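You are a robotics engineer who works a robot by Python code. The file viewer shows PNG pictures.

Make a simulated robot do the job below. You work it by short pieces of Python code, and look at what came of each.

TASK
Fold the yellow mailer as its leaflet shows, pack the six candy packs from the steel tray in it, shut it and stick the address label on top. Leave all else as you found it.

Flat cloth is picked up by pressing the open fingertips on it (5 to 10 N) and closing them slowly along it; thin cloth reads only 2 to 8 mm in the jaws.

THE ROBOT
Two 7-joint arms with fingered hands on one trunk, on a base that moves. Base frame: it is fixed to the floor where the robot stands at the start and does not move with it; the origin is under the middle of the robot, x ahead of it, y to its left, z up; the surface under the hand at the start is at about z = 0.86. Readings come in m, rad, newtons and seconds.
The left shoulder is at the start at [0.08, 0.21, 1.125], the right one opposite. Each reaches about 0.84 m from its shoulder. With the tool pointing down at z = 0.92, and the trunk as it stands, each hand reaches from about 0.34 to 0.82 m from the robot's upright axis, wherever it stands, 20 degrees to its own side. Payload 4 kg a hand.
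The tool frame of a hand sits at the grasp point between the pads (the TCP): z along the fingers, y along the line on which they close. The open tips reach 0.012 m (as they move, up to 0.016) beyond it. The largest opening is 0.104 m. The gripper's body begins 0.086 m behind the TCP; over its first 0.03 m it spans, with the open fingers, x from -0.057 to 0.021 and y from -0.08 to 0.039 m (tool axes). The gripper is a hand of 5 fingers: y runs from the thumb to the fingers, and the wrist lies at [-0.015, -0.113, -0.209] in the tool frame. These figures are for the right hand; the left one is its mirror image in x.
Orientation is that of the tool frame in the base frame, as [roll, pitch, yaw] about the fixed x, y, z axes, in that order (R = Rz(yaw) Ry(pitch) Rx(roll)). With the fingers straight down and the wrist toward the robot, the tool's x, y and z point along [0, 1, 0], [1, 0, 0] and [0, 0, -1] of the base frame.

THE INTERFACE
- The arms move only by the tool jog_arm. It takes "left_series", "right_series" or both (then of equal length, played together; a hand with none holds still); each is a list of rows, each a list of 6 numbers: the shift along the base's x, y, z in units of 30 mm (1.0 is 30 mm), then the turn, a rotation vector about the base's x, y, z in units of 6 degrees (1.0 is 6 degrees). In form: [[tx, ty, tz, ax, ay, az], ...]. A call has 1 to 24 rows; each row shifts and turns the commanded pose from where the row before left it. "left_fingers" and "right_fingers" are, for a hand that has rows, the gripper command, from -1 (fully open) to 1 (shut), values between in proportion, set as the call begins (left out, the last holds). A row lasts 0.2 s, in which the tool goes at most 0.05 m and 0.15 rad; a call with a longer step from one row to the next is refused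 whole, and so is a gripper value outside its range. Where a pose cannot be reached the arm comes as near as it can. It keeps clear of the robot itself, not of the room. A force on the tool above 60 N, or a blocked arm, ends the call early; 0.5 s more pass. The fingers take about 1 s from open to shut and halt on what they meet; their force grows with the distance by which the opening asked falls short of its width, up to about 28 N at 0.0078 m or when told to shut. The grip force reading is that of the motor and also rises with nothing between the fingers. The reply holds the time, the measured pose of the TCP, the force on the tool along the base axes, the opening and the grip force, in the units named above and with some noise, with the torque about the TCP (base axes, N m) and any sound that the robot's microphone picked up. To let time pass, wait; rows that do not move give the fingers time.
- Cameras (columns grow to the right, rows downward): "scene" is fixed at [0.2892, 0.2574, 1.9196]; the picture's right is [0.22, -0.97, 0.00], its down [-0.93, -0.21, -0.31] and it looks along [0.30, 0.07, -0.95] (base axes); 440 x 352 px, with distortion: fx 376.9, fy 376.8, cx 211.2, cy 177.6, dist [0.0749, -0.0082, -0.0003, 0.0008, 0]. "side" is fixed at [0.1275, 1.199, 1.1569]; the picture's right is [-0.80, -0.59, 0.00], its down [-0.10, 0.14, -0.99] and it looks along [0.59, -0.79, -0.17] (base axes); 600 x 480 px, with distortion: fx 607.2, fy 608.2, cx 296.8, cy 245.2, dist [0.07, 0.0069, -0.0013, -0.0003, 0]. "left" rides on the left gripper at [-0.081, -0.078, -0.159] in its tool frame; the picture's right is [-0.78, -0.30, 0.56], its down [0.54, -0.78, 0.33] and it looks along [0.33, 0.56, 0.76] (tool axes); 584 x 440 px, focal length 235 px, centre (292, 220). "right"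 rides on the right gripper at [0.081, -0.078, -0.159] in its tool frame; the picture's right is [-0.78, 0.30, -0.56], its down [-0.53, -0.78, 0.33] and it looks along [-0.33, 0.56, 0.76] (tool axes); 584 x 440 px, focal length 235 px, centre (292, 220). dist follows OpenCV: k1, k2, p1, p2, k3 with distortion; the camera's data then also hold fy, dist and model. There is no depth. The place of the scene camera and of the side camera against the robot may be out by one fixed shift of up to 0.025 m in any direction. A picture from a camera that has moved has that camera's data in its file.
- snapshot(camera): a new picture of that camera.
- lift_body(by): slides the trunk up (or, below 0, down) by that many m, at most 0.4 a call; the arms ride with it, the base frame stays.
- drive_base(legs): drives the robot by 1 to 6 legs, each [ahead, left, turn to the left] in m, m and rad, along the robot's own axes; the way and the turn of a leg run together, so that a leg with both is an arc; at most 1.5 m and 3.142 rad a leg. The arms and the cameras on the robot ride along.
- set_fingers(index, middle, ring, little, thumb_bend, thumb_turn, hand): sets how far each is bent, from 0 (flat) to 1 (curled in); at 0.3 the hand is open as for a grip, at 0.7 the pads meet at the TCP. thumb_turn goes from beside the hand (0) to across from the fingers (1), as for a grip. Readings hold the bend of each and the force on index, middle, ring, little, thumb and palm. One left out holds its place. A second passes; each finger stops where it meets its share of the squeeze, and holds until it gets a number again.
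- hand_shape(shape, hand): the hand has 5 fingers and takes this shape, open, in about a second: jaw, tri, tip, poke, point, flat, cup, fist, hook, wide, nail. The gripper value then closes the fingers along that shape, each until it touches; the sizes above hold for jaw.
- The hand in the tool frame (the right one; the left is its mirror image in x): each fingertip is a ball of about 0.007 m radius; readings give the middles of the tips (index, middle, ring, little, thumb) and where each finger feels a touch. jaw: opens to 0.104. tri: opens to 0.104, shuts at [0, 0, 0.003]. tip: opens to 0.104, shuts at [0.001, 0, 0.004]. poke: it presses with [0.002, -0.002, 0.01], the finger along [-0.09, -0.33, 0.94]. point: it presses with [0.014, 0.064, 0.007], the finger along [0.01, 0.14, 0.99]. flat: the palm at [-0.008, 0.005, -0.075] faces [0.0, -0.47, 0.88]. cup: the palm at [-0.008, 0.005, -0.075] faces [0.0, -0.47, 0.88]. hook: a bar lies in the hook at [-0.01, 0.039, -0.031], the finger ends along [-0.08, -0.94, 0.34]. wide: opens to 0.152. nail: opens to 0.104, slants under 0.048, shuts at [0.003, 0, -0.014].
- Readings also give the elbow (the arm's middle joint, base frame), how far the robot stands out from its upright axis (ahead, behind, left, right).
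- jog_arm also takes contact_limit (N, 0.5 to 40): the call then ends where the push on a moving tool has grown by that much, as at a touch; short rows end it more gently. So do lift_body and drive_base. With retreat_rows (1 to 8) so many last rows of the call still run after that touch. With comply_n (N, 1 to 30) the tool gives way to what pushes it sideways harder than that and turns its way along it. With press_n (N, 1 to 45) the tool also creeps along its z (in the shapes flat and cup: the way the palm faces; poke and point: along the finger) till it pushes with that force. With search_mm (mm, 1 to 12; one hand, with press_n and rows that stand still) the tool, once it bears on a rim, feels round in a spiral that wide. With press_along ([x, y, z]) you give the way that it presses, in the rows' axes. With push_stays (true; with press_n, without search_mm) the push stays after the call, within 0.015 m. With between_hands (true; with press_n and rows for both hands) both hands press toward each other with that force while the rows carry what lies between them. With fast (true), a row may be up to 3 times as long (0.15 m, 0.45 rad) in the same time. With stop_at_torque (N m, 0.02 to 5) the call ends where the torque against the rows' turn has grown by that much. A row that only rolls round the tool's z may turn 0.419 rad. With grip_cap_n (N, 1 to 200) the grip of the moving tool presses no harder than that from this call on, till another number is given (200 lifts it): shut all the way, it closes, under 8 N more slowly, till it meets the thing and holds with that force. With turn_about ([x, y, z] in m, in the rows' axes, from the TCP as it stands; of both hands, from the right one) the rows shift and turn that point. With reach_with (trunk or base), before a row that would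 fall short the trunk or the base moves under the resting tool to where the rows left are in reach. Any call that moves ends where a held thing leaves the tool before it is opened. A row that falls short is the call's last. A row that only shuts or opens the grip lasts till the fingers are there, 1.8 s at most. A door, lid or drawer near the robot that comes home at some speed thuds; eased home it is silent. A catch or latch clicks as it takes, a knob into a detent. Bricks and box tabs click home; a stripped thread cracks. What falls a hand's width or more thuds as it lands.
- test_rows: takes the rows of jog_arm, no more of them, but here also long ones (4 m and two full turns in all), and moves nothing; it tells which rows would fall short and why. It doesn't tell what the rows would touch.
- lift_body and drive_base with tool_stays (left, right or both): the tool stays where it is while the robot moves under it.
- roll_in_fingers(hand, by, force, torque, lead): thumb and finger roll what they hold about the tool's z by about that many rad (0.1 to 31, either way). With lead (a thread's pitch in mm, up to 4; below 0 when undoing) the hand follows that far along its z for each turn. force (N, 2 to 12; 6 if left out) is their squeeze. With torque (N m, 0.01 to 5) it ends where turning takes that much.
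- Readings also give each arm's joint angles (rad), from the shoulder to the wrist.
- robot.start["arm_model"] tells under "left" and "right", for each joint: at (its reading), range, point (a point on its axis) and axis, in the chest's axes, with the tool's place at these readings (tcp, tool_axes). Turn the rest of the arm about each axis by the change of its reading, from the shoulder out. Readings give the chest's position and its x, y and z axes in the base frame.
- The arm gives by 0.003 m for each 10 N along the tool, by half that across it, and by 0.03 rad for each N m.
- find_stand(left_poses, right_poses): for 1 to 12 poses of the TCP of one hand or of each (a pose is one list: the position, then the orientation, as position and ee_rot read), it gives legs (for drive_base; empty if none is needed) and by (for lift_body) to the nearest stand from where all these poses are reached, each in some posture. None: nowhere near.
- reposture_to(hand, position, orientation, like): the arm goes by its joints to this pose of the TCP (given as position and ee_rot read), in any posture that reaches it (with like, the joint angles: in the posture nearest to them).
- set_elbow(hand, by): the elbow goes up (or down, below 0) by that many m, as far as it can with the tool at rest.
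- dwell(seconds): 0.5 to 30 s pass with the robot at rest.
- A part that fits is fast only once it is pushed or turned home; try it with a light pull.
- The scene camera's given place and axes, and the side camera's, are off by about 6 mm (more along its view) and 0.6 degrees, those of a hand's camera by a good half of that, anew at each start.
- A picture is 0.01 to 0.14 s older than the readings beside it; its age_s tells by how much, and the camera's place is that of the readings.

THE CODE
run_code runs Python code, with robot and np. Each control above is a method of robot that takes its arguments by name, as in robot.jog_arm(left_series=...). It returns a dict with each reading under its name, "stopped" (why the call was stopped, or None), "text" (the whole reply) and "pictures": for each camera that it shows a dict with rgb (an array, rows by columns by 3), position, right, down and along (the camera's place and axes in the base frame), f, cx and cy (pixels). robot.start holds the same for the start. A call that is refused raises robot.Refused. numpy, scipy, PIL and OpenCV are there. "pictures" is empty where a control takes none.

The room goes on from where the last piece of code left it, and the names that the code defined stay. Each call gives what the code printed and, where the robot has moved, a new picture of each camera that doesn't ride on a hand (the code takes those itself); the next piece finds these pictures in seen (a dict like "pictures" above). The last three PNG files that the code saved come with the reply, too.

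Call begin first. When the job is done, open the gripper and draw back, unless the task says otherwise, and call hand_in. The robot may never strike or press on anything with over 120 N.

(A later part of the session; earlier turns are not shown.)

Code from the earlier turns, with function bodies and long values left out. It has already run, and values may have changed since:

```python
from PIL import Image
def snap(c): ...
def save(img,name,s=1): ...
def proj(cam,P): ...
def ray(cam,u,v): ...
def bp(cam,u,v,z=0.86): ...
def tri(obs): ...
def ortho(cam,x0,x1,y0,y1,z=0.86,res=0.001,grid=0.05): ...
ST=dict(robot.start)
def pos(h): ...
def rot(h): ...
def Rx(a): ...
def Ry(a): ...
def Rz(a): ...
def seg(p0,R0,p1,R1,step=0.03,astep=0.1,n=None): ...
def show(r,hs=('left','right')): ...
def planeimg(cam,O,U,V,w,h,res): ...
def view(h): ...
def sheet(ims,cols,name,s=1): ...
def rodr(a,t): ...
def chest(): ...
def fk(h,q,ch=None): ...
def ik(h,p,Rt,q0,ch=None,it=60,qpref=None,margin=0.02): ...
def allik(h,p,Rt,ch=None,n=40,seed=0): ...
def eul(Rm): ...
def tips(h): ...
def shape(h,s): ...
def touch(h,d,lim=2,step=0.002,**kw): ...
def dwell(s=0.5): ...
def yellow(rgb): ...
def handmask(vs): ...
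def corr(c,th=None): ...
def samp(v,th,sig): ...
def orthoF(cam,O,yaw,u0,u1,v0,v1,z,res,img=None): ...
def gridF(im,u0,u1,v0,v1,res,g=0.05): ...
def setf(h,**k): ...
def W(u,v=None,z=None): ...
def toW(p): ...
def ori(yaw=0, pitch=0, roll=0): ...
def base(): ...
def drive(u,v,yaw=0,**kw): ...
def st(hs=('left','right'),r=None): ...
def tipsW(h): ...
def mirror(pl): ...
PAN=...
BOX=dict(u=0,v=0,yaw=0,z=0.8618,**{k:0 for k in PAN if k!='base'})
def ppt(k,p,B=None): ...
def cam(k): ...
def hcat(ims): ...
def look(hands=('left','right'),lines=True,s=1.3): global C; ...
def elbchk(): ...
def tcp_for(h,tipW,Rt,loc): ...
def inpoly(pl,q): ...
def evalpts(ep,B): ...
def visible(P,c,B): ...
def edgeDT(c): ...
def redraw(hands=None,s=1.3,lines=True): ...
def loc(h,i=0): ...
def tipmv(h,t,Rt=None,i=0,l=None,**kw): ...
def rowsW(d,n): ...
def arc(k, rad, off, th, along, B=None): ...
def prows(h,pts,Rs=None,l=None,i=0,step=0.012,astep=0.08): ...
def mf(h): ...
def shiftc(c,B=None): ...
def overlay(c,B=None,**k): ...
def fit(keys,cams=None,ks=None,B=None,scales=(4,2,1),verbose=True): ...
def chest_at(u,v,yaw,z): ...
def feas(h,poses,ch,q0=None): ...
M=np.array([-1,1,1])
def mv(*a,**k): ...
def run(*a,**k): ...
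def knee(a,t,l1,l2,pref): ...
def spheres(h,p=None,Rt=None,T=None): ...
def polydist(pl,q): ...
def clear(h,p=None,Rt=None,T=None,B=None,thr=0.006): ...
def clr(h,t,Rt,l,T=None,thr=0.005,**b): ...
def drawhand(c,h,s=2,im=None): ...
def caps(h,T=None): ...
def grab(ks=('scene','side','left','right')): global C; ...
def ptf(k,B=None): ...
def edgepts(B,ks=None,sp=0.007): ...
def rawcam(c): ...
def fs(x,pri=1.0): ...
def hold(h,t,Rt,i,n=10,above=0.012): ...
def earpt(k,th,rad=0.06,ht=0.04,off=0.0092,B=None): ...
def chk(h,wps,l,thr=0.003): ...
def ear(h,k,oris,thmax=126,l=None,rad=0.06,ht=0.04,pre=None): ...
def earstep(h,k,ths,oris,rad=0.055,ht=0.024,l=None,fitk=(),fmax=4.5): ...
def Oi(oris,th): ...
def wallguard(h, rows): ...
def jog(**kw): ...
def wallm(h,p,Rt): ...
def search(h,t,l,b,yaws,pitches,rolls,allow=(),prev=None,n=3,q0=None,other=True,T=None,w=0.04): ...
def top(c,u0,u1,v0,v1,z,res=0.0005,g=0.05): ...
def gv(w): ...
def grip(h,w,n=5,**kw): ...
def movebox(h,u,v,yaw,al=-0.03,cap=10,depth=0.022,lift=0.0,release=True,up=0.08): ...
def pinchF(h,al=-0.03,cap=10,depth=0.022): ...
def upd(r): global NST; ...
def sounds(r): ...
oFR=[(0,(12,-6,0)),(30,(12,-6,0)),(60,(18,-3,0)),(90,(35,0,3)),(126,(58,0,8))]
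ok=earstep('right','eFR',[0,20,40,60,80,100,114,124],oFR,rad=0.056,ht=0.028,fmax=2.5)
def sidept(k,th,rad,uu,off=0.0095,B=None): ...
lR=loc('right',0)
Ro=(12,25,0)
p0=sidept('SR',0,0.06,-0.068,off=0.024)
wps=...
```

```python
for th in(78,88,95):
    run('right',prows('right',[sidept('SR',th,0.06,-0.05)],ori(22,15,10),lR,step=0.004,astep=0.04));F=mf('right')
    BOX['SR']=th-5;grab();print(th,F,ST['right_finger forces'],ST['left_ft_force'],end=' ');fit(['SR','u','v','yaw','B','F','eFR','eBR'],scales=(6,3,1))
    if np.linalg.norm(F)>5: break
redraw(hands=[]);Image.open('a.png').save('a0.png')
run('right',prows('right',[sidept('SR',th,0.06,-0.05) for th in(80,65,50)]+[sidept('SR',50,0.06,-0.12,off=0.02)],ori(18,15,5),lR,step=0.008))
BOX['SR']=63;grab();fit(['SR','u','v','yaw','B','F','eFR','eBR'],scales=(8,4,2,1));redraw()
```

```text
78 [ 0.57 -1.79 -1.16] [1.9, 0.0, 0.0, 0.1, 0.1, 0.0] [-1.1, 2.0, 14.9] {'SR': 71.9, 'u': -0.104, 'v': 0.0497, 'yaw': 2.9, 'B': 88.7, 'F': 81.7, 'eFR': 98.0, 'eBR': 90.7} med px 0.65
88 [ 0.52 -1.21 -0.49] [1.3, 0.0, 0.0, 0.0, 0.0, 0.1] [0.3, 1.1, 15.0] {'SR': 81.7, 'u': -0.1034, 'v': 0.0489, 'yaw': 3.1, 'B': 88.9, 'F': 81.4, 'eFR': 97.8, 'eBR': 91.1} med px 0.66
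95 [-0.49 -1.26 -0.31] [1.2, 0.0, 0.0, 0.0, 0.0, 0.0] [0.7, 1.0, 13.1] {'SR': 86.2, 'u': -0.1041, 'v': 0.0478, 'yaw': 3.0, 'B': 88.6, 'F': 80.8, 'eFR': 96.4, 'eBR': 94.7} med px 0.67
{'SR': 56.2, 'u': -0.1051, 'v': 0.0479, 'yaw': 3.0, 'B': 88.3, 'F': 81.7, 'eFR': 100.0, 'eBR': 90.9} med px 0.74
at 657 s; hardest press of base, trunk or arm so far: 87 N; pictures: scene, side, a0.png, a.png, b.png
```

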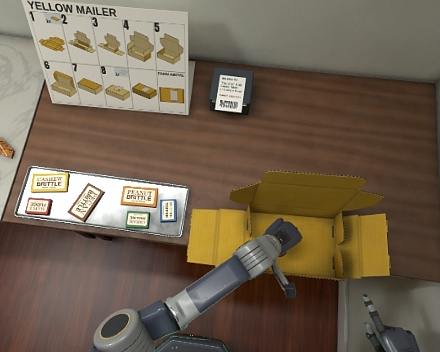

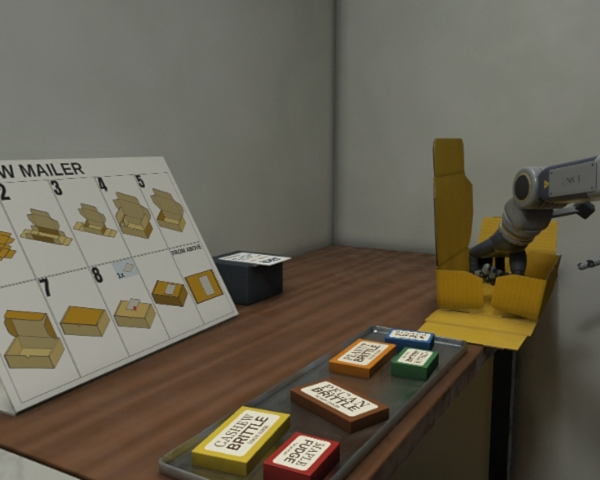

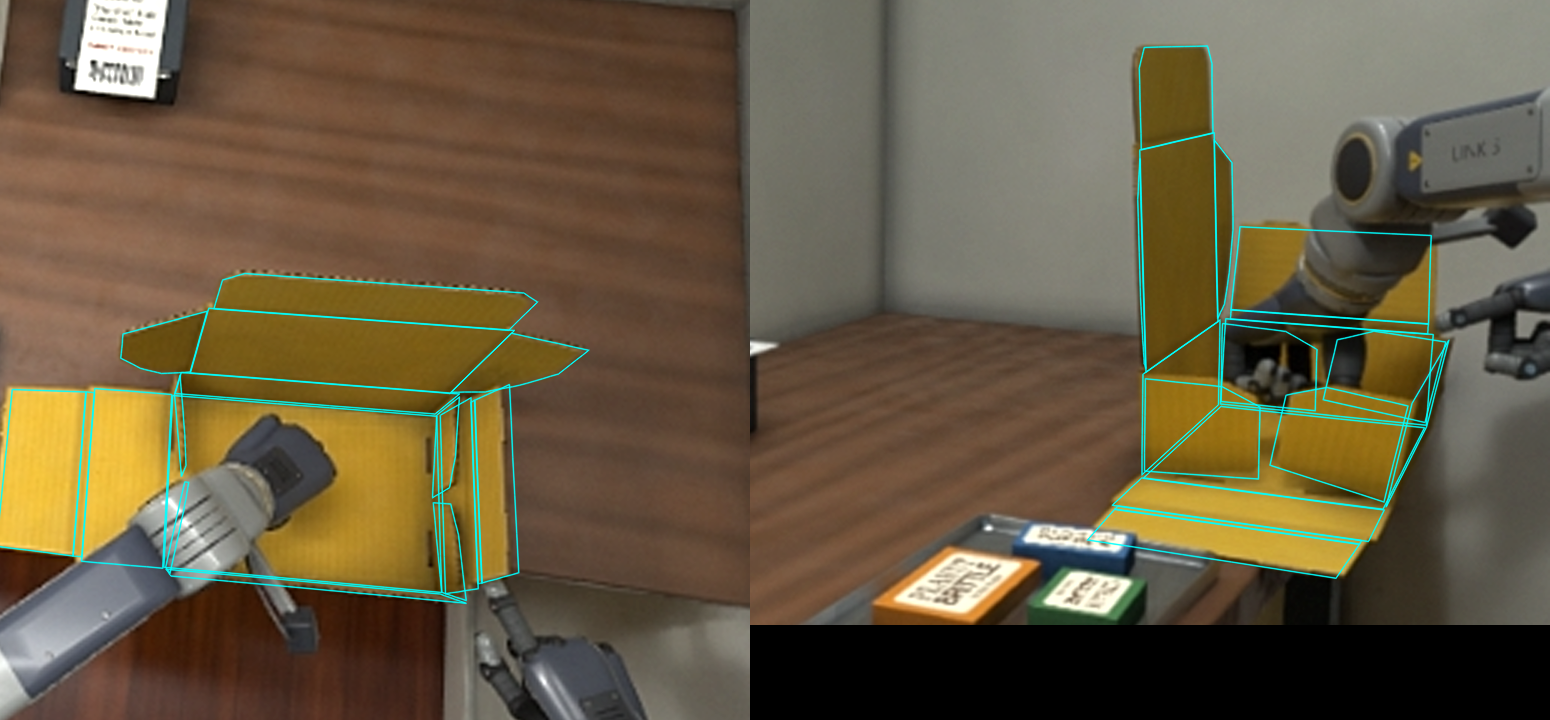

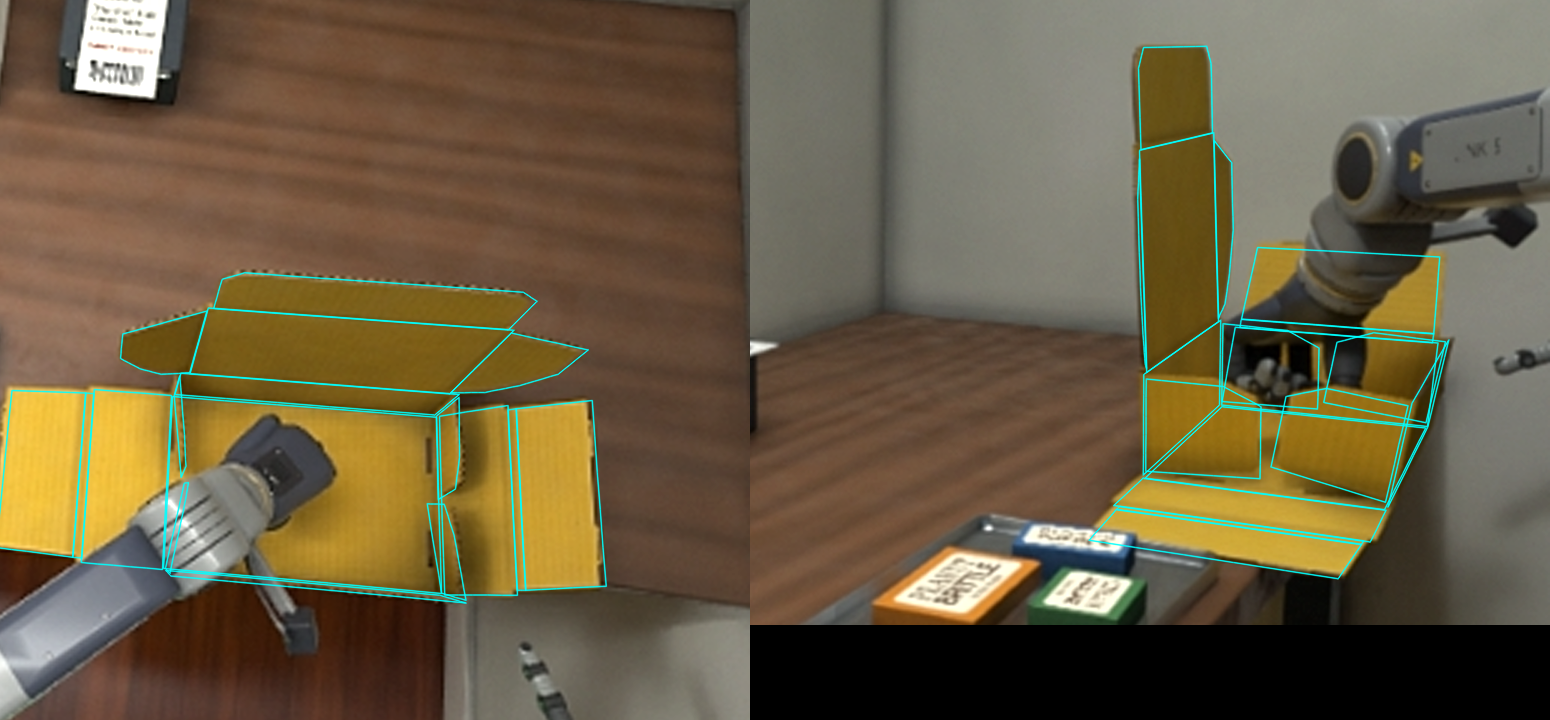

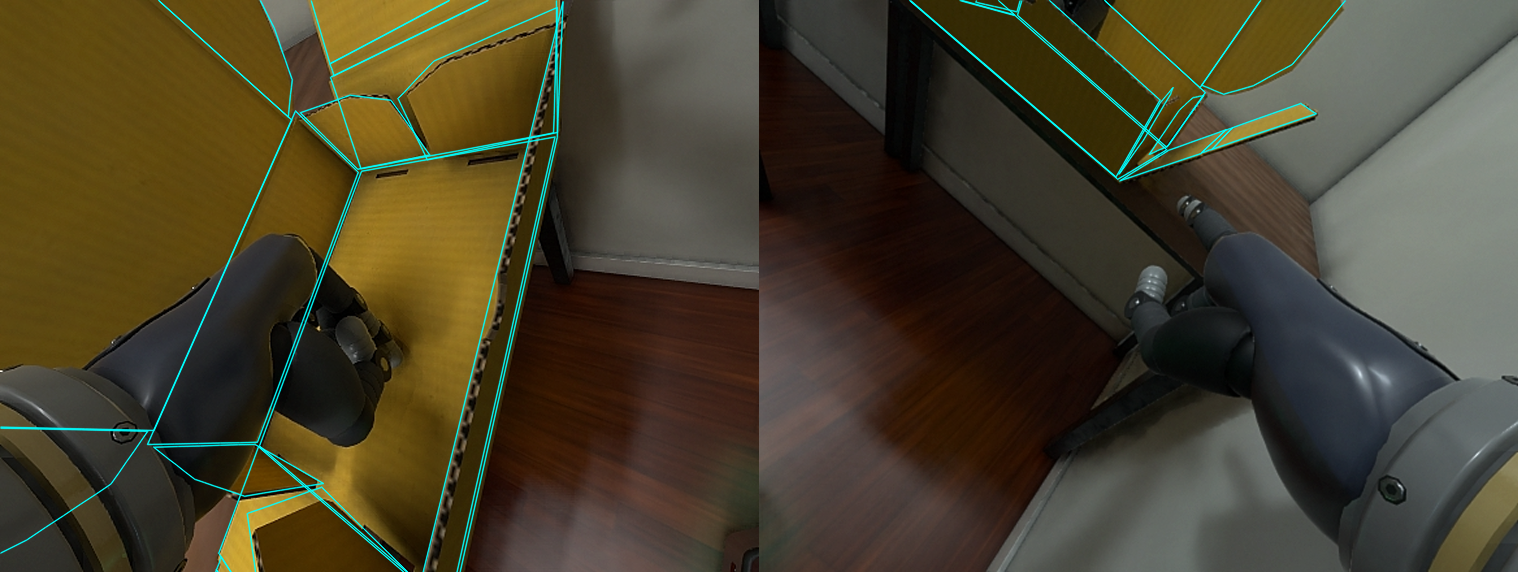

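```python
jog(left_series=rowsW([0,0,0.012],3)+rowsW([0,0,0.12],6))
tipmv('left',[-0.17,0.26,1.02],ori(-25,0))
shape('left','point');shape('right','jaw');shape('right','poke');dwell(1);setf('left',index=0);dwell(1)
lL=loc('left',0);lR=loc('right',0);print(lL,ST['right_fingertips'])
t=ppt('base',[0.005,0.0,0.0088]);Rh=ori(15,-3);print(clr('right',t,Rh,lR,thr=0.015),feas('right',[(t,Rh,lR)],chest()))
tipmv('right',[-0.2,-0.08,1.02],ori(15,0));tipmv('right',t+[0,0,0.14],Rh);hold('right',t,Rh,0,n=14)
grab();fit(['SR','u','v','yaw','B','F','lid','dL'],scales=(6,3,1))
d0=ppt('dL',[0.235,0.163,0.025]);print(d0);chk('left',[(d0,(-15,15,0),{}),(d0+[0.06,0,0],(-15,15,0),{})],lL)
```

```text
[-0.0123  0.0959 -0.0246] [[0.0024, 0.0015, 0.0031], [-0.009, -0.0041, -0.0466], [-0.0251, -0.0068, -0.0549], [-0.0374, -0.0086, -0.0616], [0.0056, -0.0033, -0.0402]]
[(0, 'base', 'indexD'), (3, 'table', 'indexD')] [(np.float64(0.0), [0.7, 0.6, -0.8, 1.3, 0.5, -1.1, -0.2], [-0.49, -0.04, 1.02])]
hold right [1.2, 1.2, 14.4] [-0.0993  0.0484  0.8712]
{'SR': 59.2, 'u': -0.1049, 'v': 0.047, 'yaw': 2.9, 'B': 87.5, 'F': 82.2, 'lid': -1.3, 'dL': 15.3} med px 0.61
[-0.06096081  0.20439952  1.02162731]
{} [-0.061  0.204  1.022] (-15, 15, 0) [] IK 0.0 [0.1, 0.6, -0.9, 1.6, -0.1, -1.2, 0.7] 
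{} [-1.000e-03  2.040e-01  1.022e+00] (-15, 15, 0) [(-9, 'dL', 'indexM'), (-4, 'dL', 'indexP'), (3, 'dL', 'indexD')] IK 0.0 [0.0, 0.7, -0.9, 1.4, 0.0, -1.1, 0.7]
at 679 s; hardest press of base, trunk or arm so far: 87 N; pictures: scene, side
```

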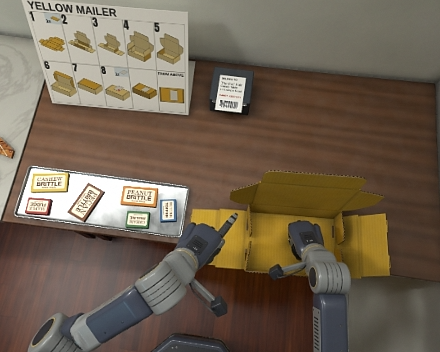

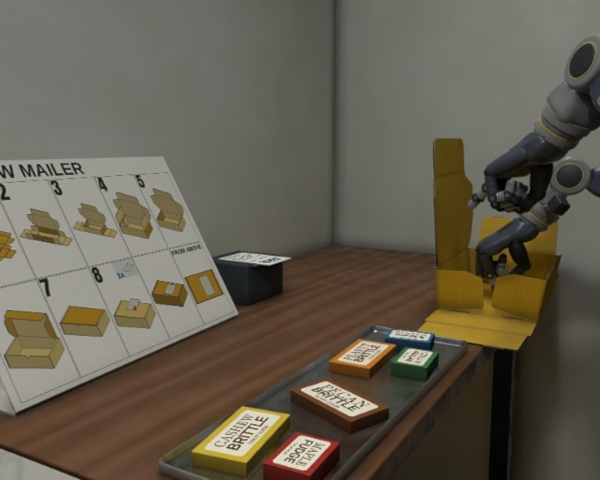

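```python
d0=ppt('dL',[0.228,0.164,0.025]);Rl=ori(-10,15)
run('left',prows('left',[d0+[-0.03,0,0],d0],Rl,lL,step=0.015))
for du in(0.03,0.045,0.06):
    run('left',prows('left',[d0+[du,0.001,-0.003*du/0.06]],Rl,lL,step=0.005));F=mf('left')
    BOX['B']-=3;BOX['dL']-=2;grab();print(du,F,ST['left_finger forces'],end=' ');fit(['B','lid','dL'],scales=(8,4,2,1))
run('left',prows('left',[d0,d0+[-0.07,0.02,0]],Rl,lL,step=0.008))
BOX.update(B=83,dL=10,lid=-3);grab();fit(['B','lid','dL','u','v','yaw'],scales=(8,4,2,1));redraw()
def sweepclear(k,B=None):
    B=B or BOX;m=9
    for th in range(50,92,2):
        b=dict(B,**{k:th});P=np.concatenate([ppt(kk,np.stack([np.interp(np.linspace(0,1,12),[0,1],[a[0],c[0]]),np.interp(np.linspace(0,1,12),[0,1],[a[1],c[1]])],-1),b) for kk,a,c in [(k,PAN[k][2][2],PAN[k][2][3]),('I'+k[1],PAN['I'+k[1]][2][2],PAN['I'+k[1]][2][3])]])
        d='d'+k[1];Rk,tk=ptf(d,b);q=(P-tk)@Rk;ins=polydist(PAN[d][2],q[:,:2])<0.002
        if ins.any(): m=min(m,(q[ins,2]-0.00175).min())
    return m
print(sweepclear('SL'),sweepclear('SR'))
```

```text
0.03 [ 0.1  -0.31 -0.16] [0.0, 0.1, 0.1, 0.0, 0.1, 0.0] {'B': 84.6, 'lid': 0.7, 'dL': 16.5} med px 0.7
0.045 [-0.29 -0.2   0.07] [0.1, 0.0, 0.1, 0.1, 0.1, 0.0] {'B': 78.7, 'lid': 1.2, 'dL': 15.3} med px 0.62
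0.06 [-0.06 -0.27  0.07] [0.1, 0.0, 0.0, 0.0, 0.0, 0.1] {'B': 75.6, 'lid': -1.2, 'dL': 12.7} med px 0.7
{'B': 78.0, 'lid': -1.5, 'dL': 13.5, 'u': -0.1041, 'v': 0.0471, 'yaw': 2.7} med px 0.61
0.015753179721994866 0.01984582432652963
at 691 s; hardest press of base, trunk or arm so far: 87 N; pictures: scene, side, a.png, b.png
```

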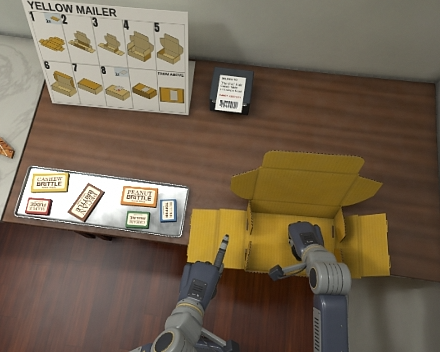

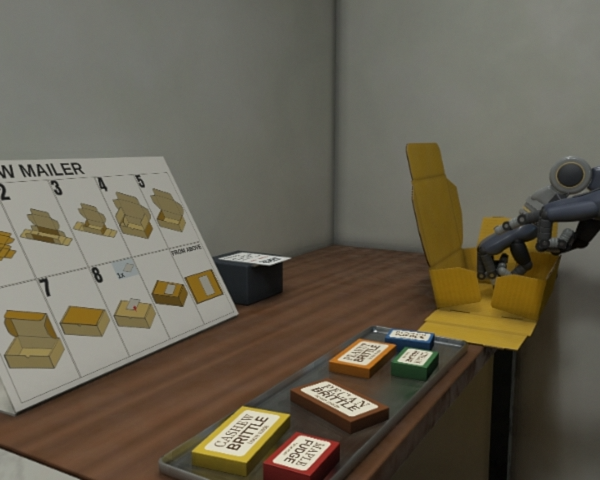

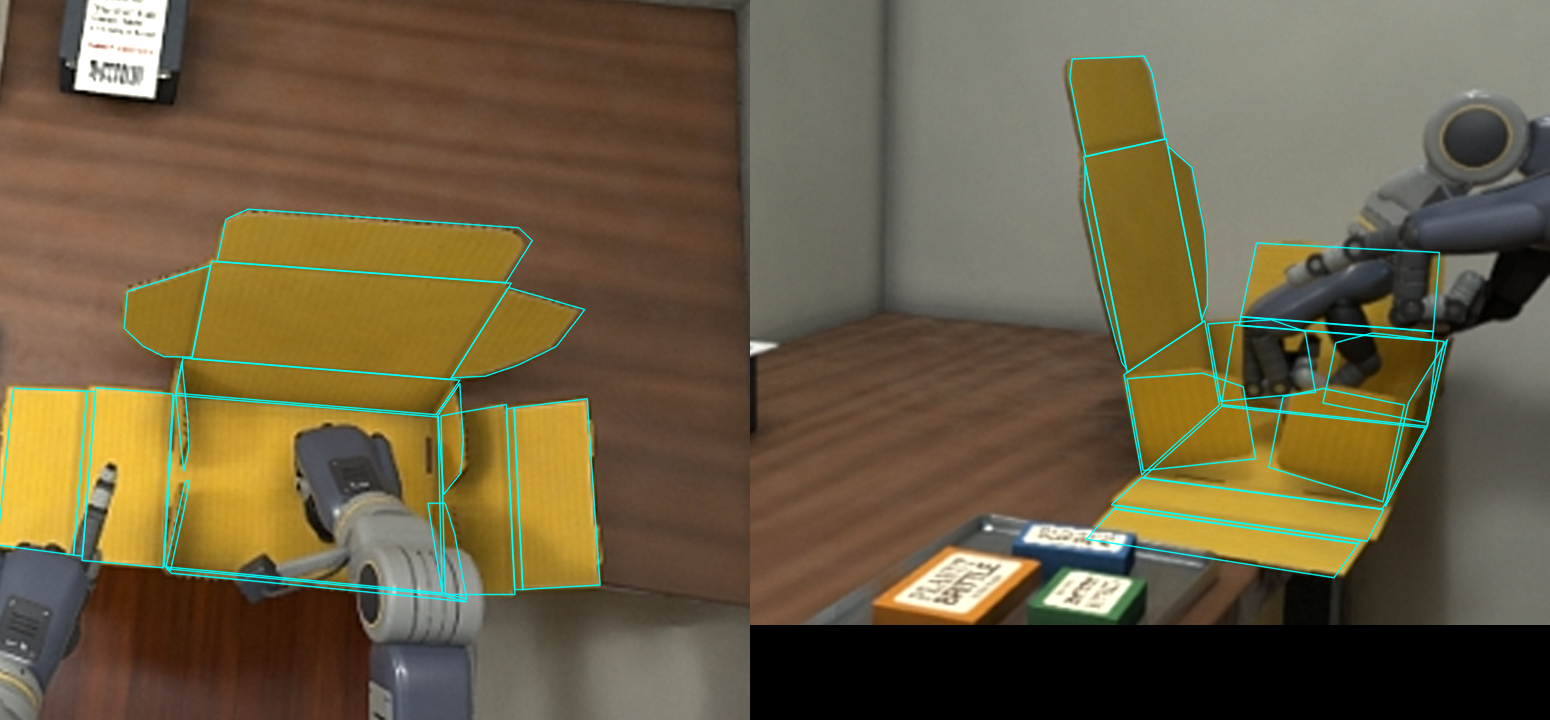

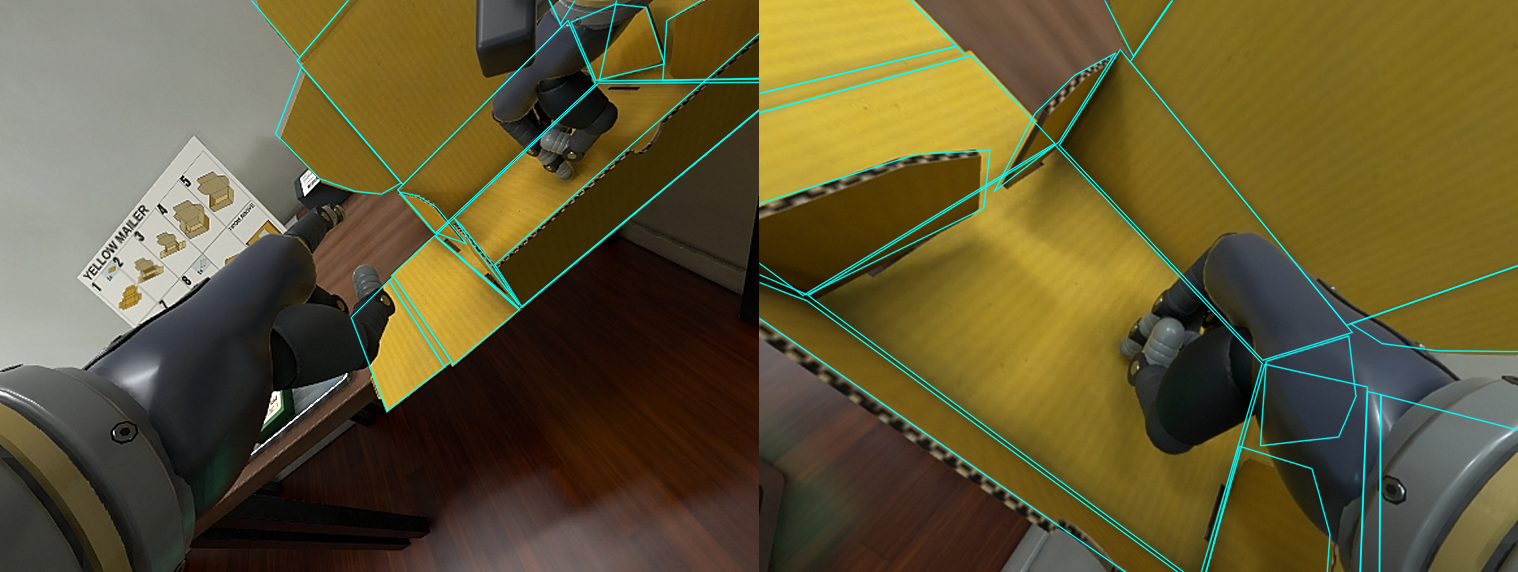

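```python
Ro=(-22,23,0)
p0=sidept('SL',0,0.06,-0.064,off=0.026);print(p0)
wps=[(p0+[-0.06,0.02,0.10],Ro,{}),(p0+[-0.05,0.02,0],Ro,{}),(p0,Ro,{})]+[(sidept('SL',th,0.06,uu),o,{'SL':th}) for th,uu,o in[(5,-0.064,Ro),(20,-0.062,Ro),(45,-0.056,(-22,22,-5)),(65,-0.052,(-24,18,-9)),(80,-0.05,(-25,15,-10)),(92,-0.05,(-25,15,-10))]]
chk('left',wps[:4],lL,0.008)
run('left',prows('left',[w[0] for w in wps[:2]],[ori(*w[1]) for w in wps[:2]],lL,step=0.02))
r=run('left',prows('left',[wps[2][0]],ori(*Ro),lL,step=0.005),contact_limit=2);print(tipsW('left')[0],mf('left'))
for t,o,b in wps[3:]:
    run('left',prows('left',[t],ori(*o),lL,step=0.005,astep=0.04));F=mf('left')
    BOX['SL']=b['SL']-3;grab();print(b,F,ST['left_finger forces'],ST['right_ft_force'],end=' ');fit(['SL','u','v','yaw','B','F'],scales=(8,4,2,1))
    if np.linalg.norm(F)>5: break
redraw()
```

```text
[-0.17678717  0.22680293  0.8358    ]
{} [-0.237  0.247  0.936] (-22, 23, 0) [] IK 0.0 [0.2, -0.5, -0.6, 1.9, -0.3, -0.5, 0.0] 
{} [-0.227  0.247  0.836] (-22, 23, 0) [] IK 0.0 [0.2, -0.4, -0.6, 1.5, -0.3, -0.2, 0.0] 
{} [-0.177  0.227  0.836] (-22, 23, 0) [(7, 'SL', 'indexM')] IK 0.0 [0.5, -0.2, -0.9, 1.4, -0.4, -0.2, 0.2] 
{'SL': 5} [-0.177  0.228  0.858] (-22, 23, 0) [(-6, 'SL', 'indexD'), (-5, 'SL', 'indexM'), (-2, 'TL', 'indexD'), (-1, 'TL', 'indexM'), (3, 'IL', 'indexM'), (4, 'IL', 'indexD')] IK 0.0 [0.4, -0.2, -0.9, 1.5, -0.4, -0.3, 0.2] 
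[-0.17742917  0.2299216   0.83577266] [-0.13  0.05  0.28]
{'SL': 5} [-0.39  0.07 -1.2 ] [0.9, 0.0, 0.1, 0.0, 0.0, 0.1] [-4.7, -0.1, 14.0] {'SL': 7.7, 'u': -0.1048, 'v': 0.0472, 'yaw': 2.8, 'B': 77.8, 'F': 83.2} med px 0.69
{'SL': 20} [ 0.34  1.22 -2.48] [2.9, 0.0, 0.0, 0.0, 0.0, 0.0] [-2.6, 0.1, 13.6] {'SL': 23.1, 'u': -0.1033, 'v': 0.0476, 'yaw': 2.3, 'B': 78.0, 'F': 83.2} med px 0.65
{'SL': 45} [ 0.21  1.56 -1.18] [2.4, 0.0, 0.0, 0.0, 0.1, 0.0] [-1.9, 0.3, 13.8] {'SL': 57.3, 'u': -0.1032, 'v': 0.0483, 'yaw': 2.3, 'B': 78.1, 'F': 83.7} med px 0.57
{'SL': 65} [ 0.73  1.74 -0.56] [1.8, 0.0, 0.1, 0.1, 0.1, 0.0] [-3.3, -0.2, 13.1] {'SL': 79.4, 'u': -0.1035, 'v': 0.0485, 'yaw': 2.2, 'B': 78.0, 'F': 83.9} med px 0.59
{'SL': 80} [-3.22  2.24  7.83] [9.0, 0.1, 0.0, 0.0, 0.0, 0.1] [-2.1, -1.3, 14.6] {'SL': 81.7, 'u': -0.1027, 'v': 0.0494, 'yaw': 2.1, 'B': 78.3, 'F': 83.2} med px 0.63
at 709 s; hardest press of base, trunk or arm so far: 87 N; pictures: scene, side, a.png, b.png
```

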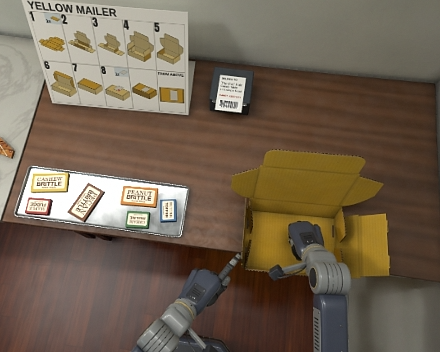

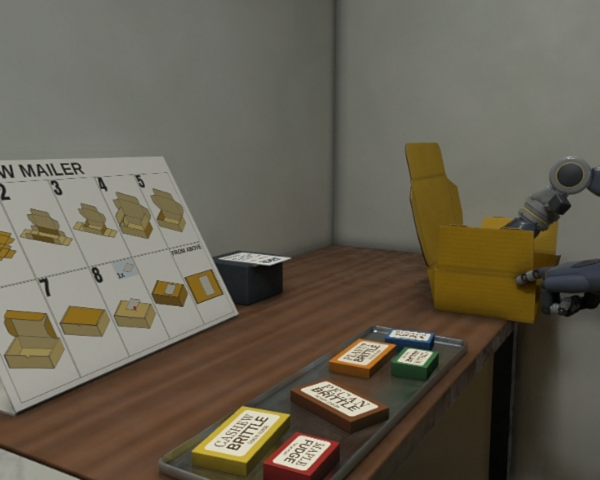

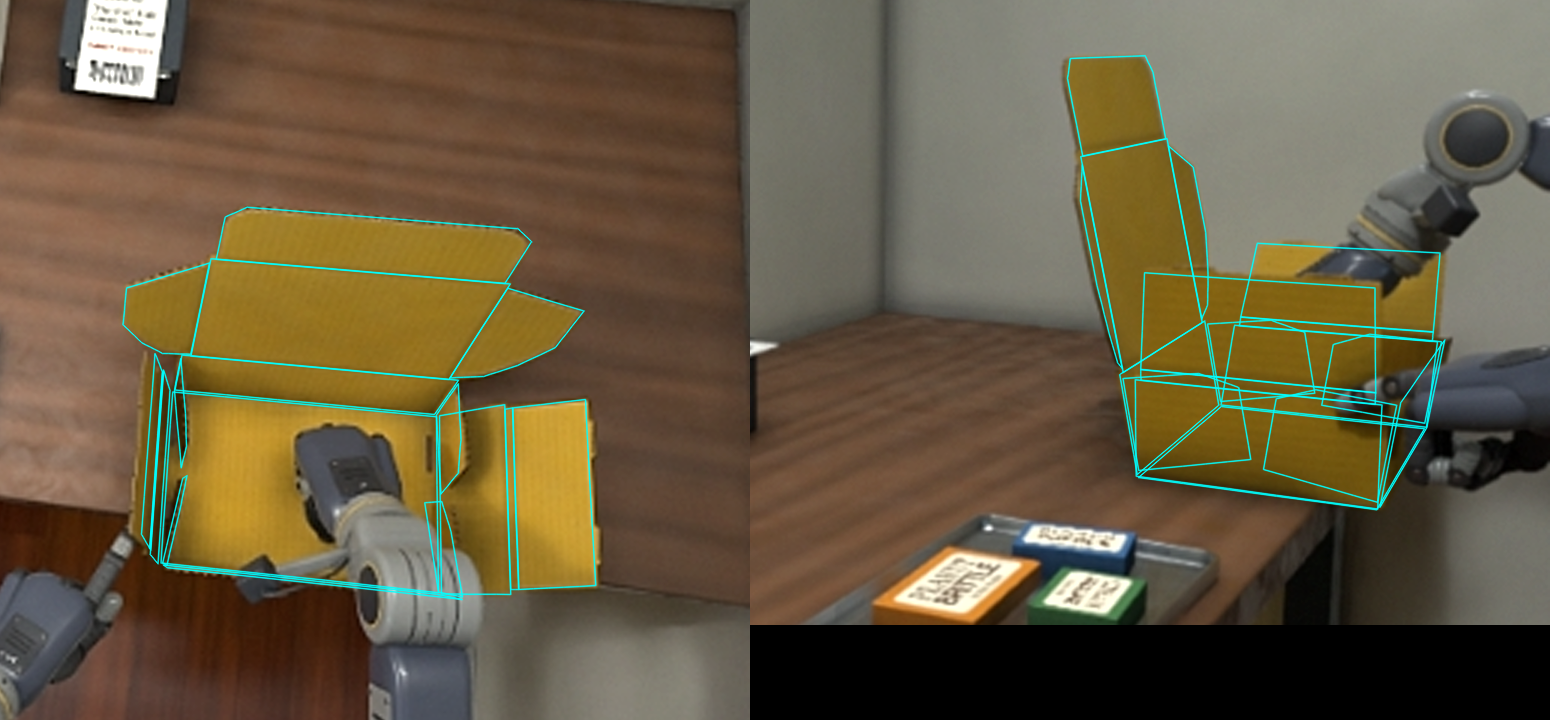

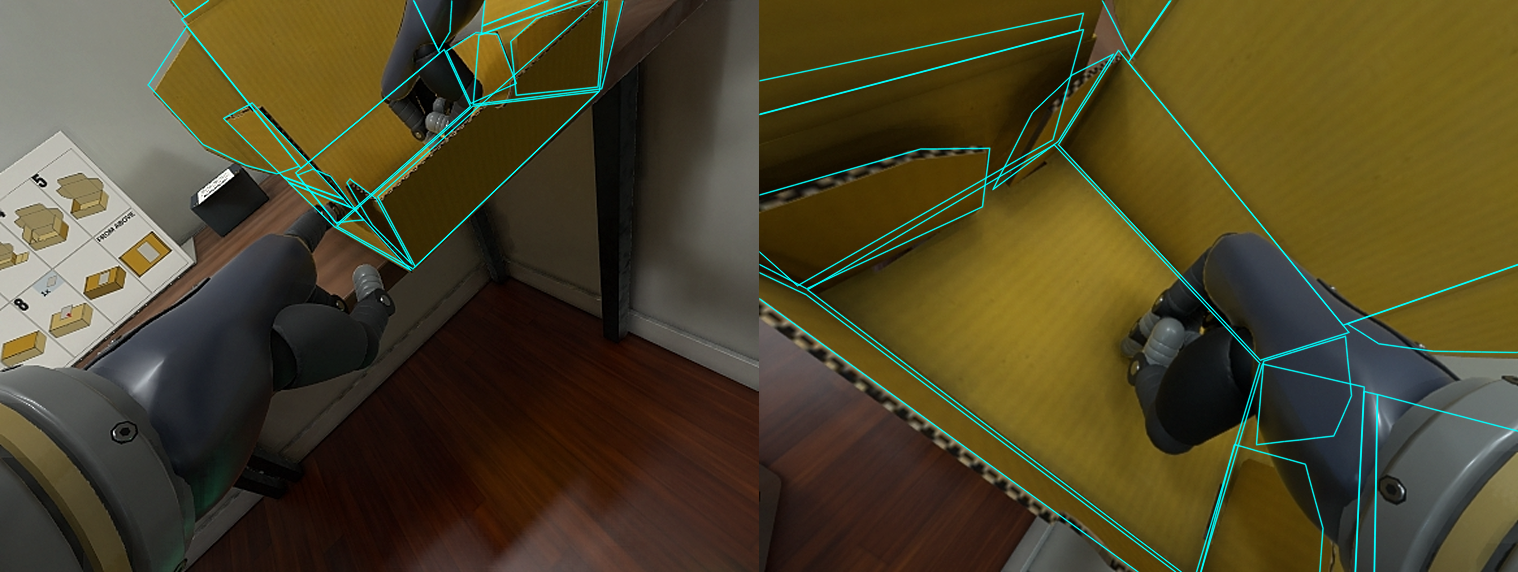

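```python
ti=tipsW('left')[0];run('left',prows('left',[ti+[-0.004,0.012,0.004],ti+[-0.006,0.035,0.002]],ori(-25,15,-10),lL,step=0.004));print(mf('left'))
grab();BOX['SL']=58;fit(['SL','u','v','yaw','B','F'],scales=(8,4,2,1))
Rl=(-55,10,0)
wps=[(sidept('SL',52,0.05,-0.04,off=0.018),Rl,{'SL':56})]+[(sidept('SL',th,0.05,-0.04),Rl,{'SL':th}) for th in(65,80,90)]
chk('left',wps,lL,0.004)
for t,o,b in wps:
    run('left',prows('left',[t],ori(*o),lL,step=0.005,astep=0.05));F=mf('left')
    BOX['SL']=b['SL'];grab();print(b,F,ST['left_finger forces'],end=' ');fit(['SL','u','v','yaw','B','F'],scales=(8,4,2,1))
    if np.linalg.norm(F)>5: break
redraw()
```

```text
[-0.14  0.4  -0.09]
{'SL': 55.4, 'u': -0.1026, 'v': 0.0479, 'yaw': 2.0, 'B': 78.2, 'F': 83.4} med px 0.58
{'SL': 56} [-0.149  0.216  0.891] (-55, 10, 0) [] IK 0.0 [0.4, 0.3, -0.8, 1.5, 0.7, -1.0, -0.7] 
{'SL': 65} [-0.148  0.201  0.904] (-55, 10, 0) [(0, 'SL', 'indexD')] IK 0.0 [0.4, 0.3, -0.8, 1.5, 0.7, -1.0, -0.6] 
{'SL': 80} [-0.148  0.189  0.911] (-55, 10, 0) [(0, 'SL', 'indexD')] IK 0.0 [0.3, 0.4, -0.8, 1.5, 0.7, -1.0, -0.6] 
{'SL': 90} [-0.147  0.181  0.914] (-55, 10, 0) [(1, 'SL', 'indexD')] IK 0.0 [0.3, 0.4, -0.8, 1.5, 0.7, -1.0, -0.5] 
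{'SL': 56} [-0.08 -0.28  0.17] [0.0, 0.0, 0.0, 0.1, 0.0, 0.0] {'SL': 52.4, 'u': -0.1014, 'v': 0.0474, 'yaw': 2.0, 'B': 78.4, 'F': 82.5} med px 0.63
{'SL': 65} [ 0.2   1.02 -0.64] [1.3, 0.0, 0.0, 0.0, 0.0, 0.1] {'SL': 74.1, 'u': -0.101, 'v': 0.0469, 'yaw': 2.0, 'B': 78.5, 'F': 82.1} med px 0.66
{'SL': 80} [-0.01  1.43  0.08] [0.6, 0.0, 0.1, 0.0, 0.0, 0.0] {'SL': 66.6, 'u': -0.101, 'v': 0.0469, 'yaw': 1.9, 'B': 78.5, 'F': 82.0} med px 0.72
{'SL': 90} [0.97 3.73 0.34] [1.1, 0.0, 0.1, 0.1, 0.1, 0.0] {'SL': 82.2, 'u': -0.1001, 'v': 0.0456, 'yaw': 2.1, 'B': 78.6, 'F': 81.0} med px 0.75
at 723 s; hardest press of base, trunk or arm so far: 87 N; pictures: scene, side, a.png, b.png
```

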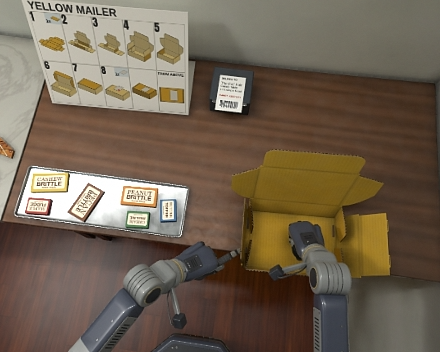

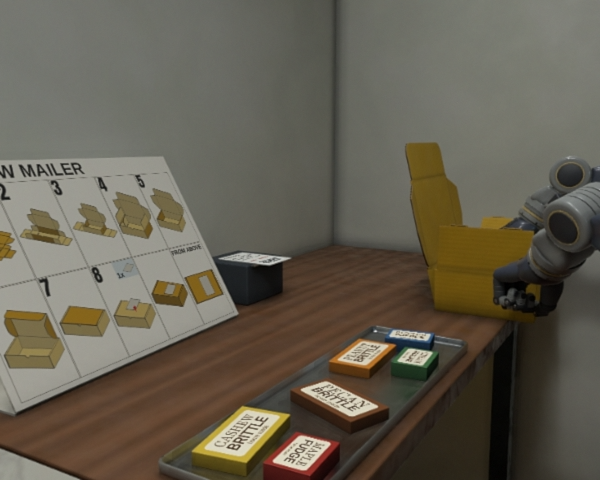

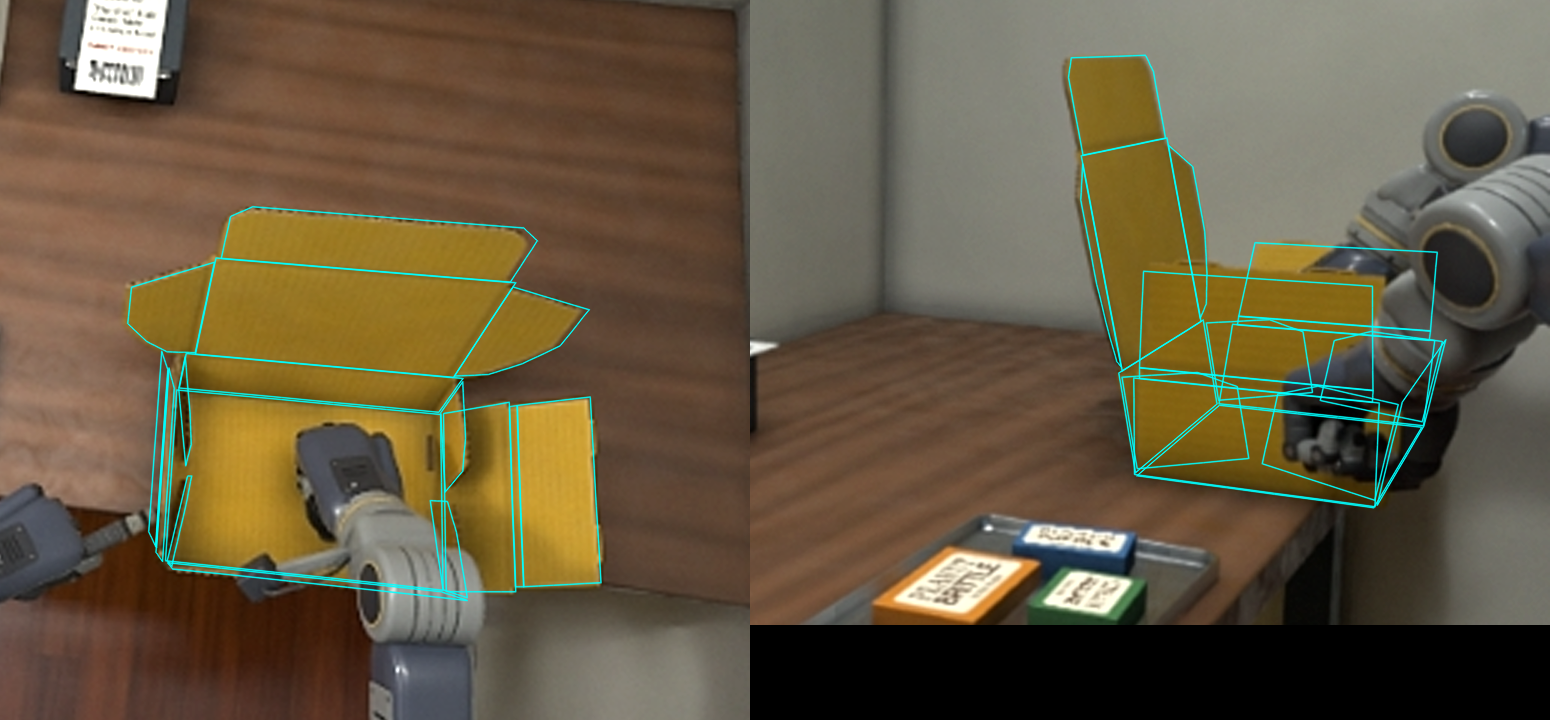

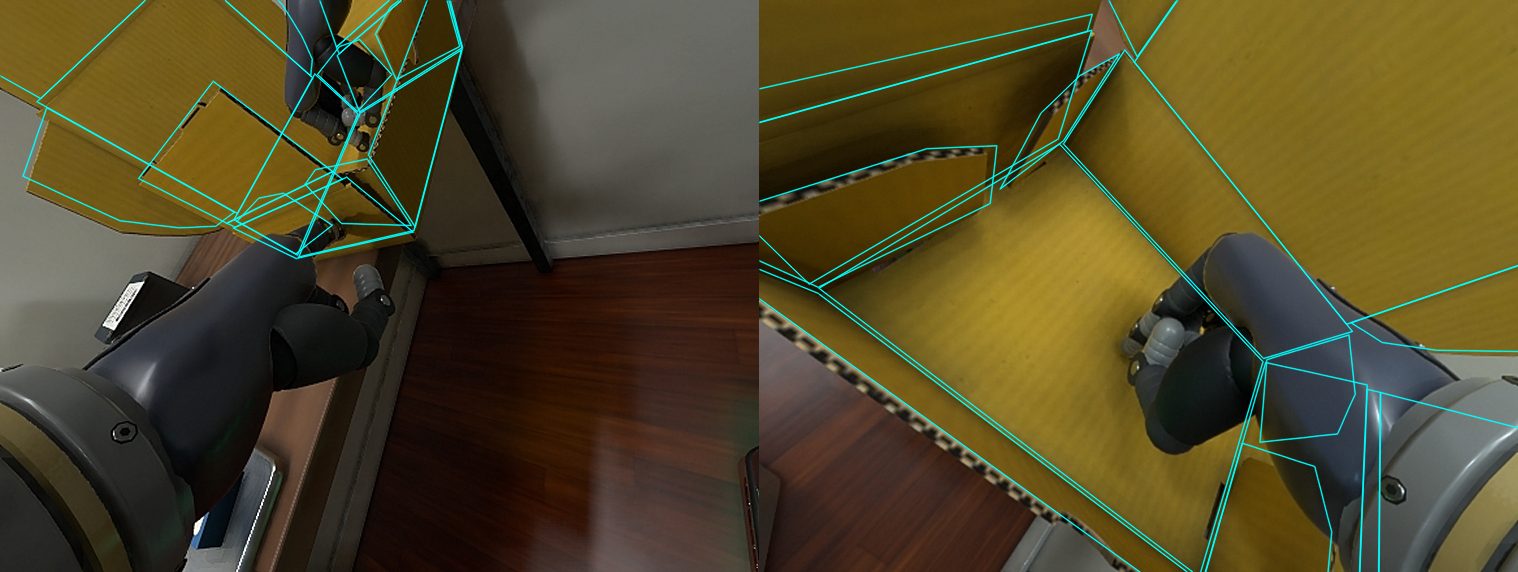

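```python
run('left',prows('left',[sidept('SL',th,0.05,-0.04) for th in(75,55)]+[sidept('SL',52,0.05,-0.05,off=0.04)],ori(-55,10,0),lL,step=0.008))
ti=tipsW('left')[0];run('left',prows('left',[ti+[-0.03,0.05,0.03],ti+[-0.06,0.1,0.16]],ori(-55,5,0),lL,step=0.015))
jog(right_series=rowsW([0,0,0.012],3)+rowsW([0,0,0.12],6))
tipmv('right',[-0.21,0.0,1.01],ori(15,0))
shape('left','jaw');grip('left',0.06,n=6);print(ST['left_fingertips'])
drive(-0.58,0.28)
BOX['SL']=58;grab();fit(['SL','SR','u','v','yaw','B','F','ou','ov'],scales=(8,4,2,1));redraw()
def jawT(h,w):
    y=0.0072+w/2;T=np.array([[0.006,y,0.004],[-0.011,y,0.004],[-0.027,y+0.001,0],[-0.042,y+0.003,-0.012],[0,-y-0.0005,0.003]])
    return T*(M if h=='left' else 1)
def rollpose(h,side,S,phi,w=None,pitch=15,r=0.052,uu=-0.012,off=0.009):
    b=dict(BOX,**{'S'+side:S,'T'+side:phi/2,'I'+side:phi/2});s=1 if side=='L' else -1
    f=ppt('I'+side,[uu,s*(0.204+r),-off],b);Rt=ori(BOX['yaw']-90*s,pitch)
    if w is None:
        fr=(f-ppt('base',[0,0]))@Rz(BOX['yaw']);sp=(0.123-s*fr[1])+0.0105
        w=max(0.0,sp/np.cos(np.radians(pitch))-0.0149)
    T=jawT(h,w);l=np.array([0,T[0][1],0.004])
    return W(f)-Rt@l,Rt,w,b,T
plan=[(52,0,0.06,25,0.02),(58,0,0.06,25,0.009),(75,0,0.06,22,0.009),(90,0,0.06,20,0.009),(90,30,0.06,20,0.009),(90,60,0.06,18,0.009),(90,90,None,15,0.009),(90,115,None,15,0.009),(90,140,None,12,0.009),(90,160,None,7,0.009),(90,180,None,3,0.009)]
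q=None
for S,phi,w,pt,of in plan:
    p,Rt,w,b,T=rollpose('left','L',S,phi,w,pt,off=of)
    q,e=ik('left',p,Rt,ST['left_joint angles'] if q is None else q,it=150)
    print(S,phi,round(w,3),np.round(toW(p),3),clear('left',p,Rt,T,dict(b,SL=max(S,58)),0.003),round(e*1000,1),np.round(q,1))
```

```text
[[-0.0066, 0.0359, 0.0042], [0.0116, 0.0381, 0.0036], [0.0264, 0.038, 0.0011], [0.0429, 0.0395, -0.0122], [-0.0004, -0.0376, 0.0039]]
base [-0.578  0.284  0.015] None
{'SL': 63.6, 'SR': 57.2, 'u': -0.1005, 'v': 0.0454, 'yaw': 2.1, 'B': 77.9, 'F': 82.6, 'ou': 0.0034, 'ov': -0.0011} med px 0.61
52 0 0.06 [-0.122  0.302  0.943] [] 0.0 [ 0.6  0.5 -0.8  1.4  1.4 -1.4 -1.3]
58 0 0.06 [-0.121  0.283  0.959] [(-6, 'IL', 'middleD'), (-5, 'IL', 'indexD'), (-5, 'IL', 'littleD'), (-5, 'IL', 'middleM'), (-5, 'IL', 'ringD'), (-4, 'IL', 'indexM'), (-1, 'IL', 'ringM')] 0.0 [ 0.5  0.5 -0.8  1.4  1.4 -1.4 -1.2]
75 0 0.06 [-0.12   0.249  0.979] [(-2, 'IL', 'middleD'), (-1, 'IL', 'littleD'), (-1, 'IL', 'middleM'), (-1, 'IL', 'ringD'), (0, 'IL', 'indexD'), (1, 'IL', 'indexM'), (3, 'IL', 'ringM')] 0.1 [ 0.4  0.6 -0.8  1.5  1.3 -1.3 -1. ]
90 0 0.06 [-0.119  0.215  0.988] [(0, 'IL', 'indexD'), (0, 'IL', 'middleD'), (0, 'IL', 'ringD'), (3, 'IL', 'littleD')] 0.0 [ 0.3  0.7 -0.8  1.5  1.3 -1.3 -0.9]
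90 30 0.06 [-0.118  0.185  0.986] [(0, 'IL', 'indexD'), (0, 'IL', 'middleD'), (2, 'IL', 'ringD')] 0.0 [ 0.2  0.7 -0.8  1.4  1.3 -1.2 -0.9]
90 60 0.06 [-0.117  0.161  0.971] [(0, 'IL', 'indexD'), (0, 'IL', 'middleD')] 0.0 [ 0.1  0.7 -0.9  1.3  1.2 -1.2 -0.9]
90 90 0.056 [-0.116  0.145  0.948] [(0, 'IL', 'indexD'), (0, 'IL', 'middleD'), (0, 'SL', 'thumbD'), (0, 'TL', 'thumbD')] 0.0 [ 0.1  0.7 -0.9  1.3  1.2 -1.1 -0.9]
90 115 0.056 [-0.116  0.145  0.923] [(0, 'IL', 'indexD'), (0, 'IL', 'middleD'), (0, 'SL', 'thumbD'), (3, 'SL', 'thumbM')] 0.0 [ 0.1  0.7 -0.9  1.2  1.2 -1.1 -0.9]
90 140 0.046 [-0.116  0.149  0.904] [(0, 'IL', 'indexD'), (0, 'IL', 'middleD'), (0, 'SL', 'thumbD'), (3, 'IL', 'ringD'), (3, 'SL', 'thumbM')] 0.0 [ 0.1  0.7 -0.9  1.2  1.2 -1.1 -0.9]
90 160 0.032 [-0.117  0.156  0.894] [(0, 'IL', 'indexD'), (0, 'IL', 'middleD'), (0, 'SL', 'thumbD'), (2, 'IL', 'ringD'), (2, 'SL', 'thumbM')] 0.0 [ 0.   0.7 -0.9  1.2  1.1 -1.1 -0.9]
90 180 0.014 [-0.117  0.164  0.888] [(-4, 'eFL', 'middleD'), (-3, 'eFL', 'indexD'), (-1, 'eBL', 'ringD'), (0, 'IL', 'indexD'), (0, 'IL', 'middleD'), (0, 'SL', 'thumbD'), (0, 'eBL', 'middleD'), (1, 'IL', 'ringD'), (2, 'IL', 'littleD'), (2, 'SL', 'thumbM'), (2, 'eBL', 'littleD')] 0.0 [ 0.   0.8 -1.   1.2  1.1 -1.1 -0.8]
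at 738 s; hardest press of base, trunk or arm so far: 87 N; pictures: scene, side, a.png, b.png
```

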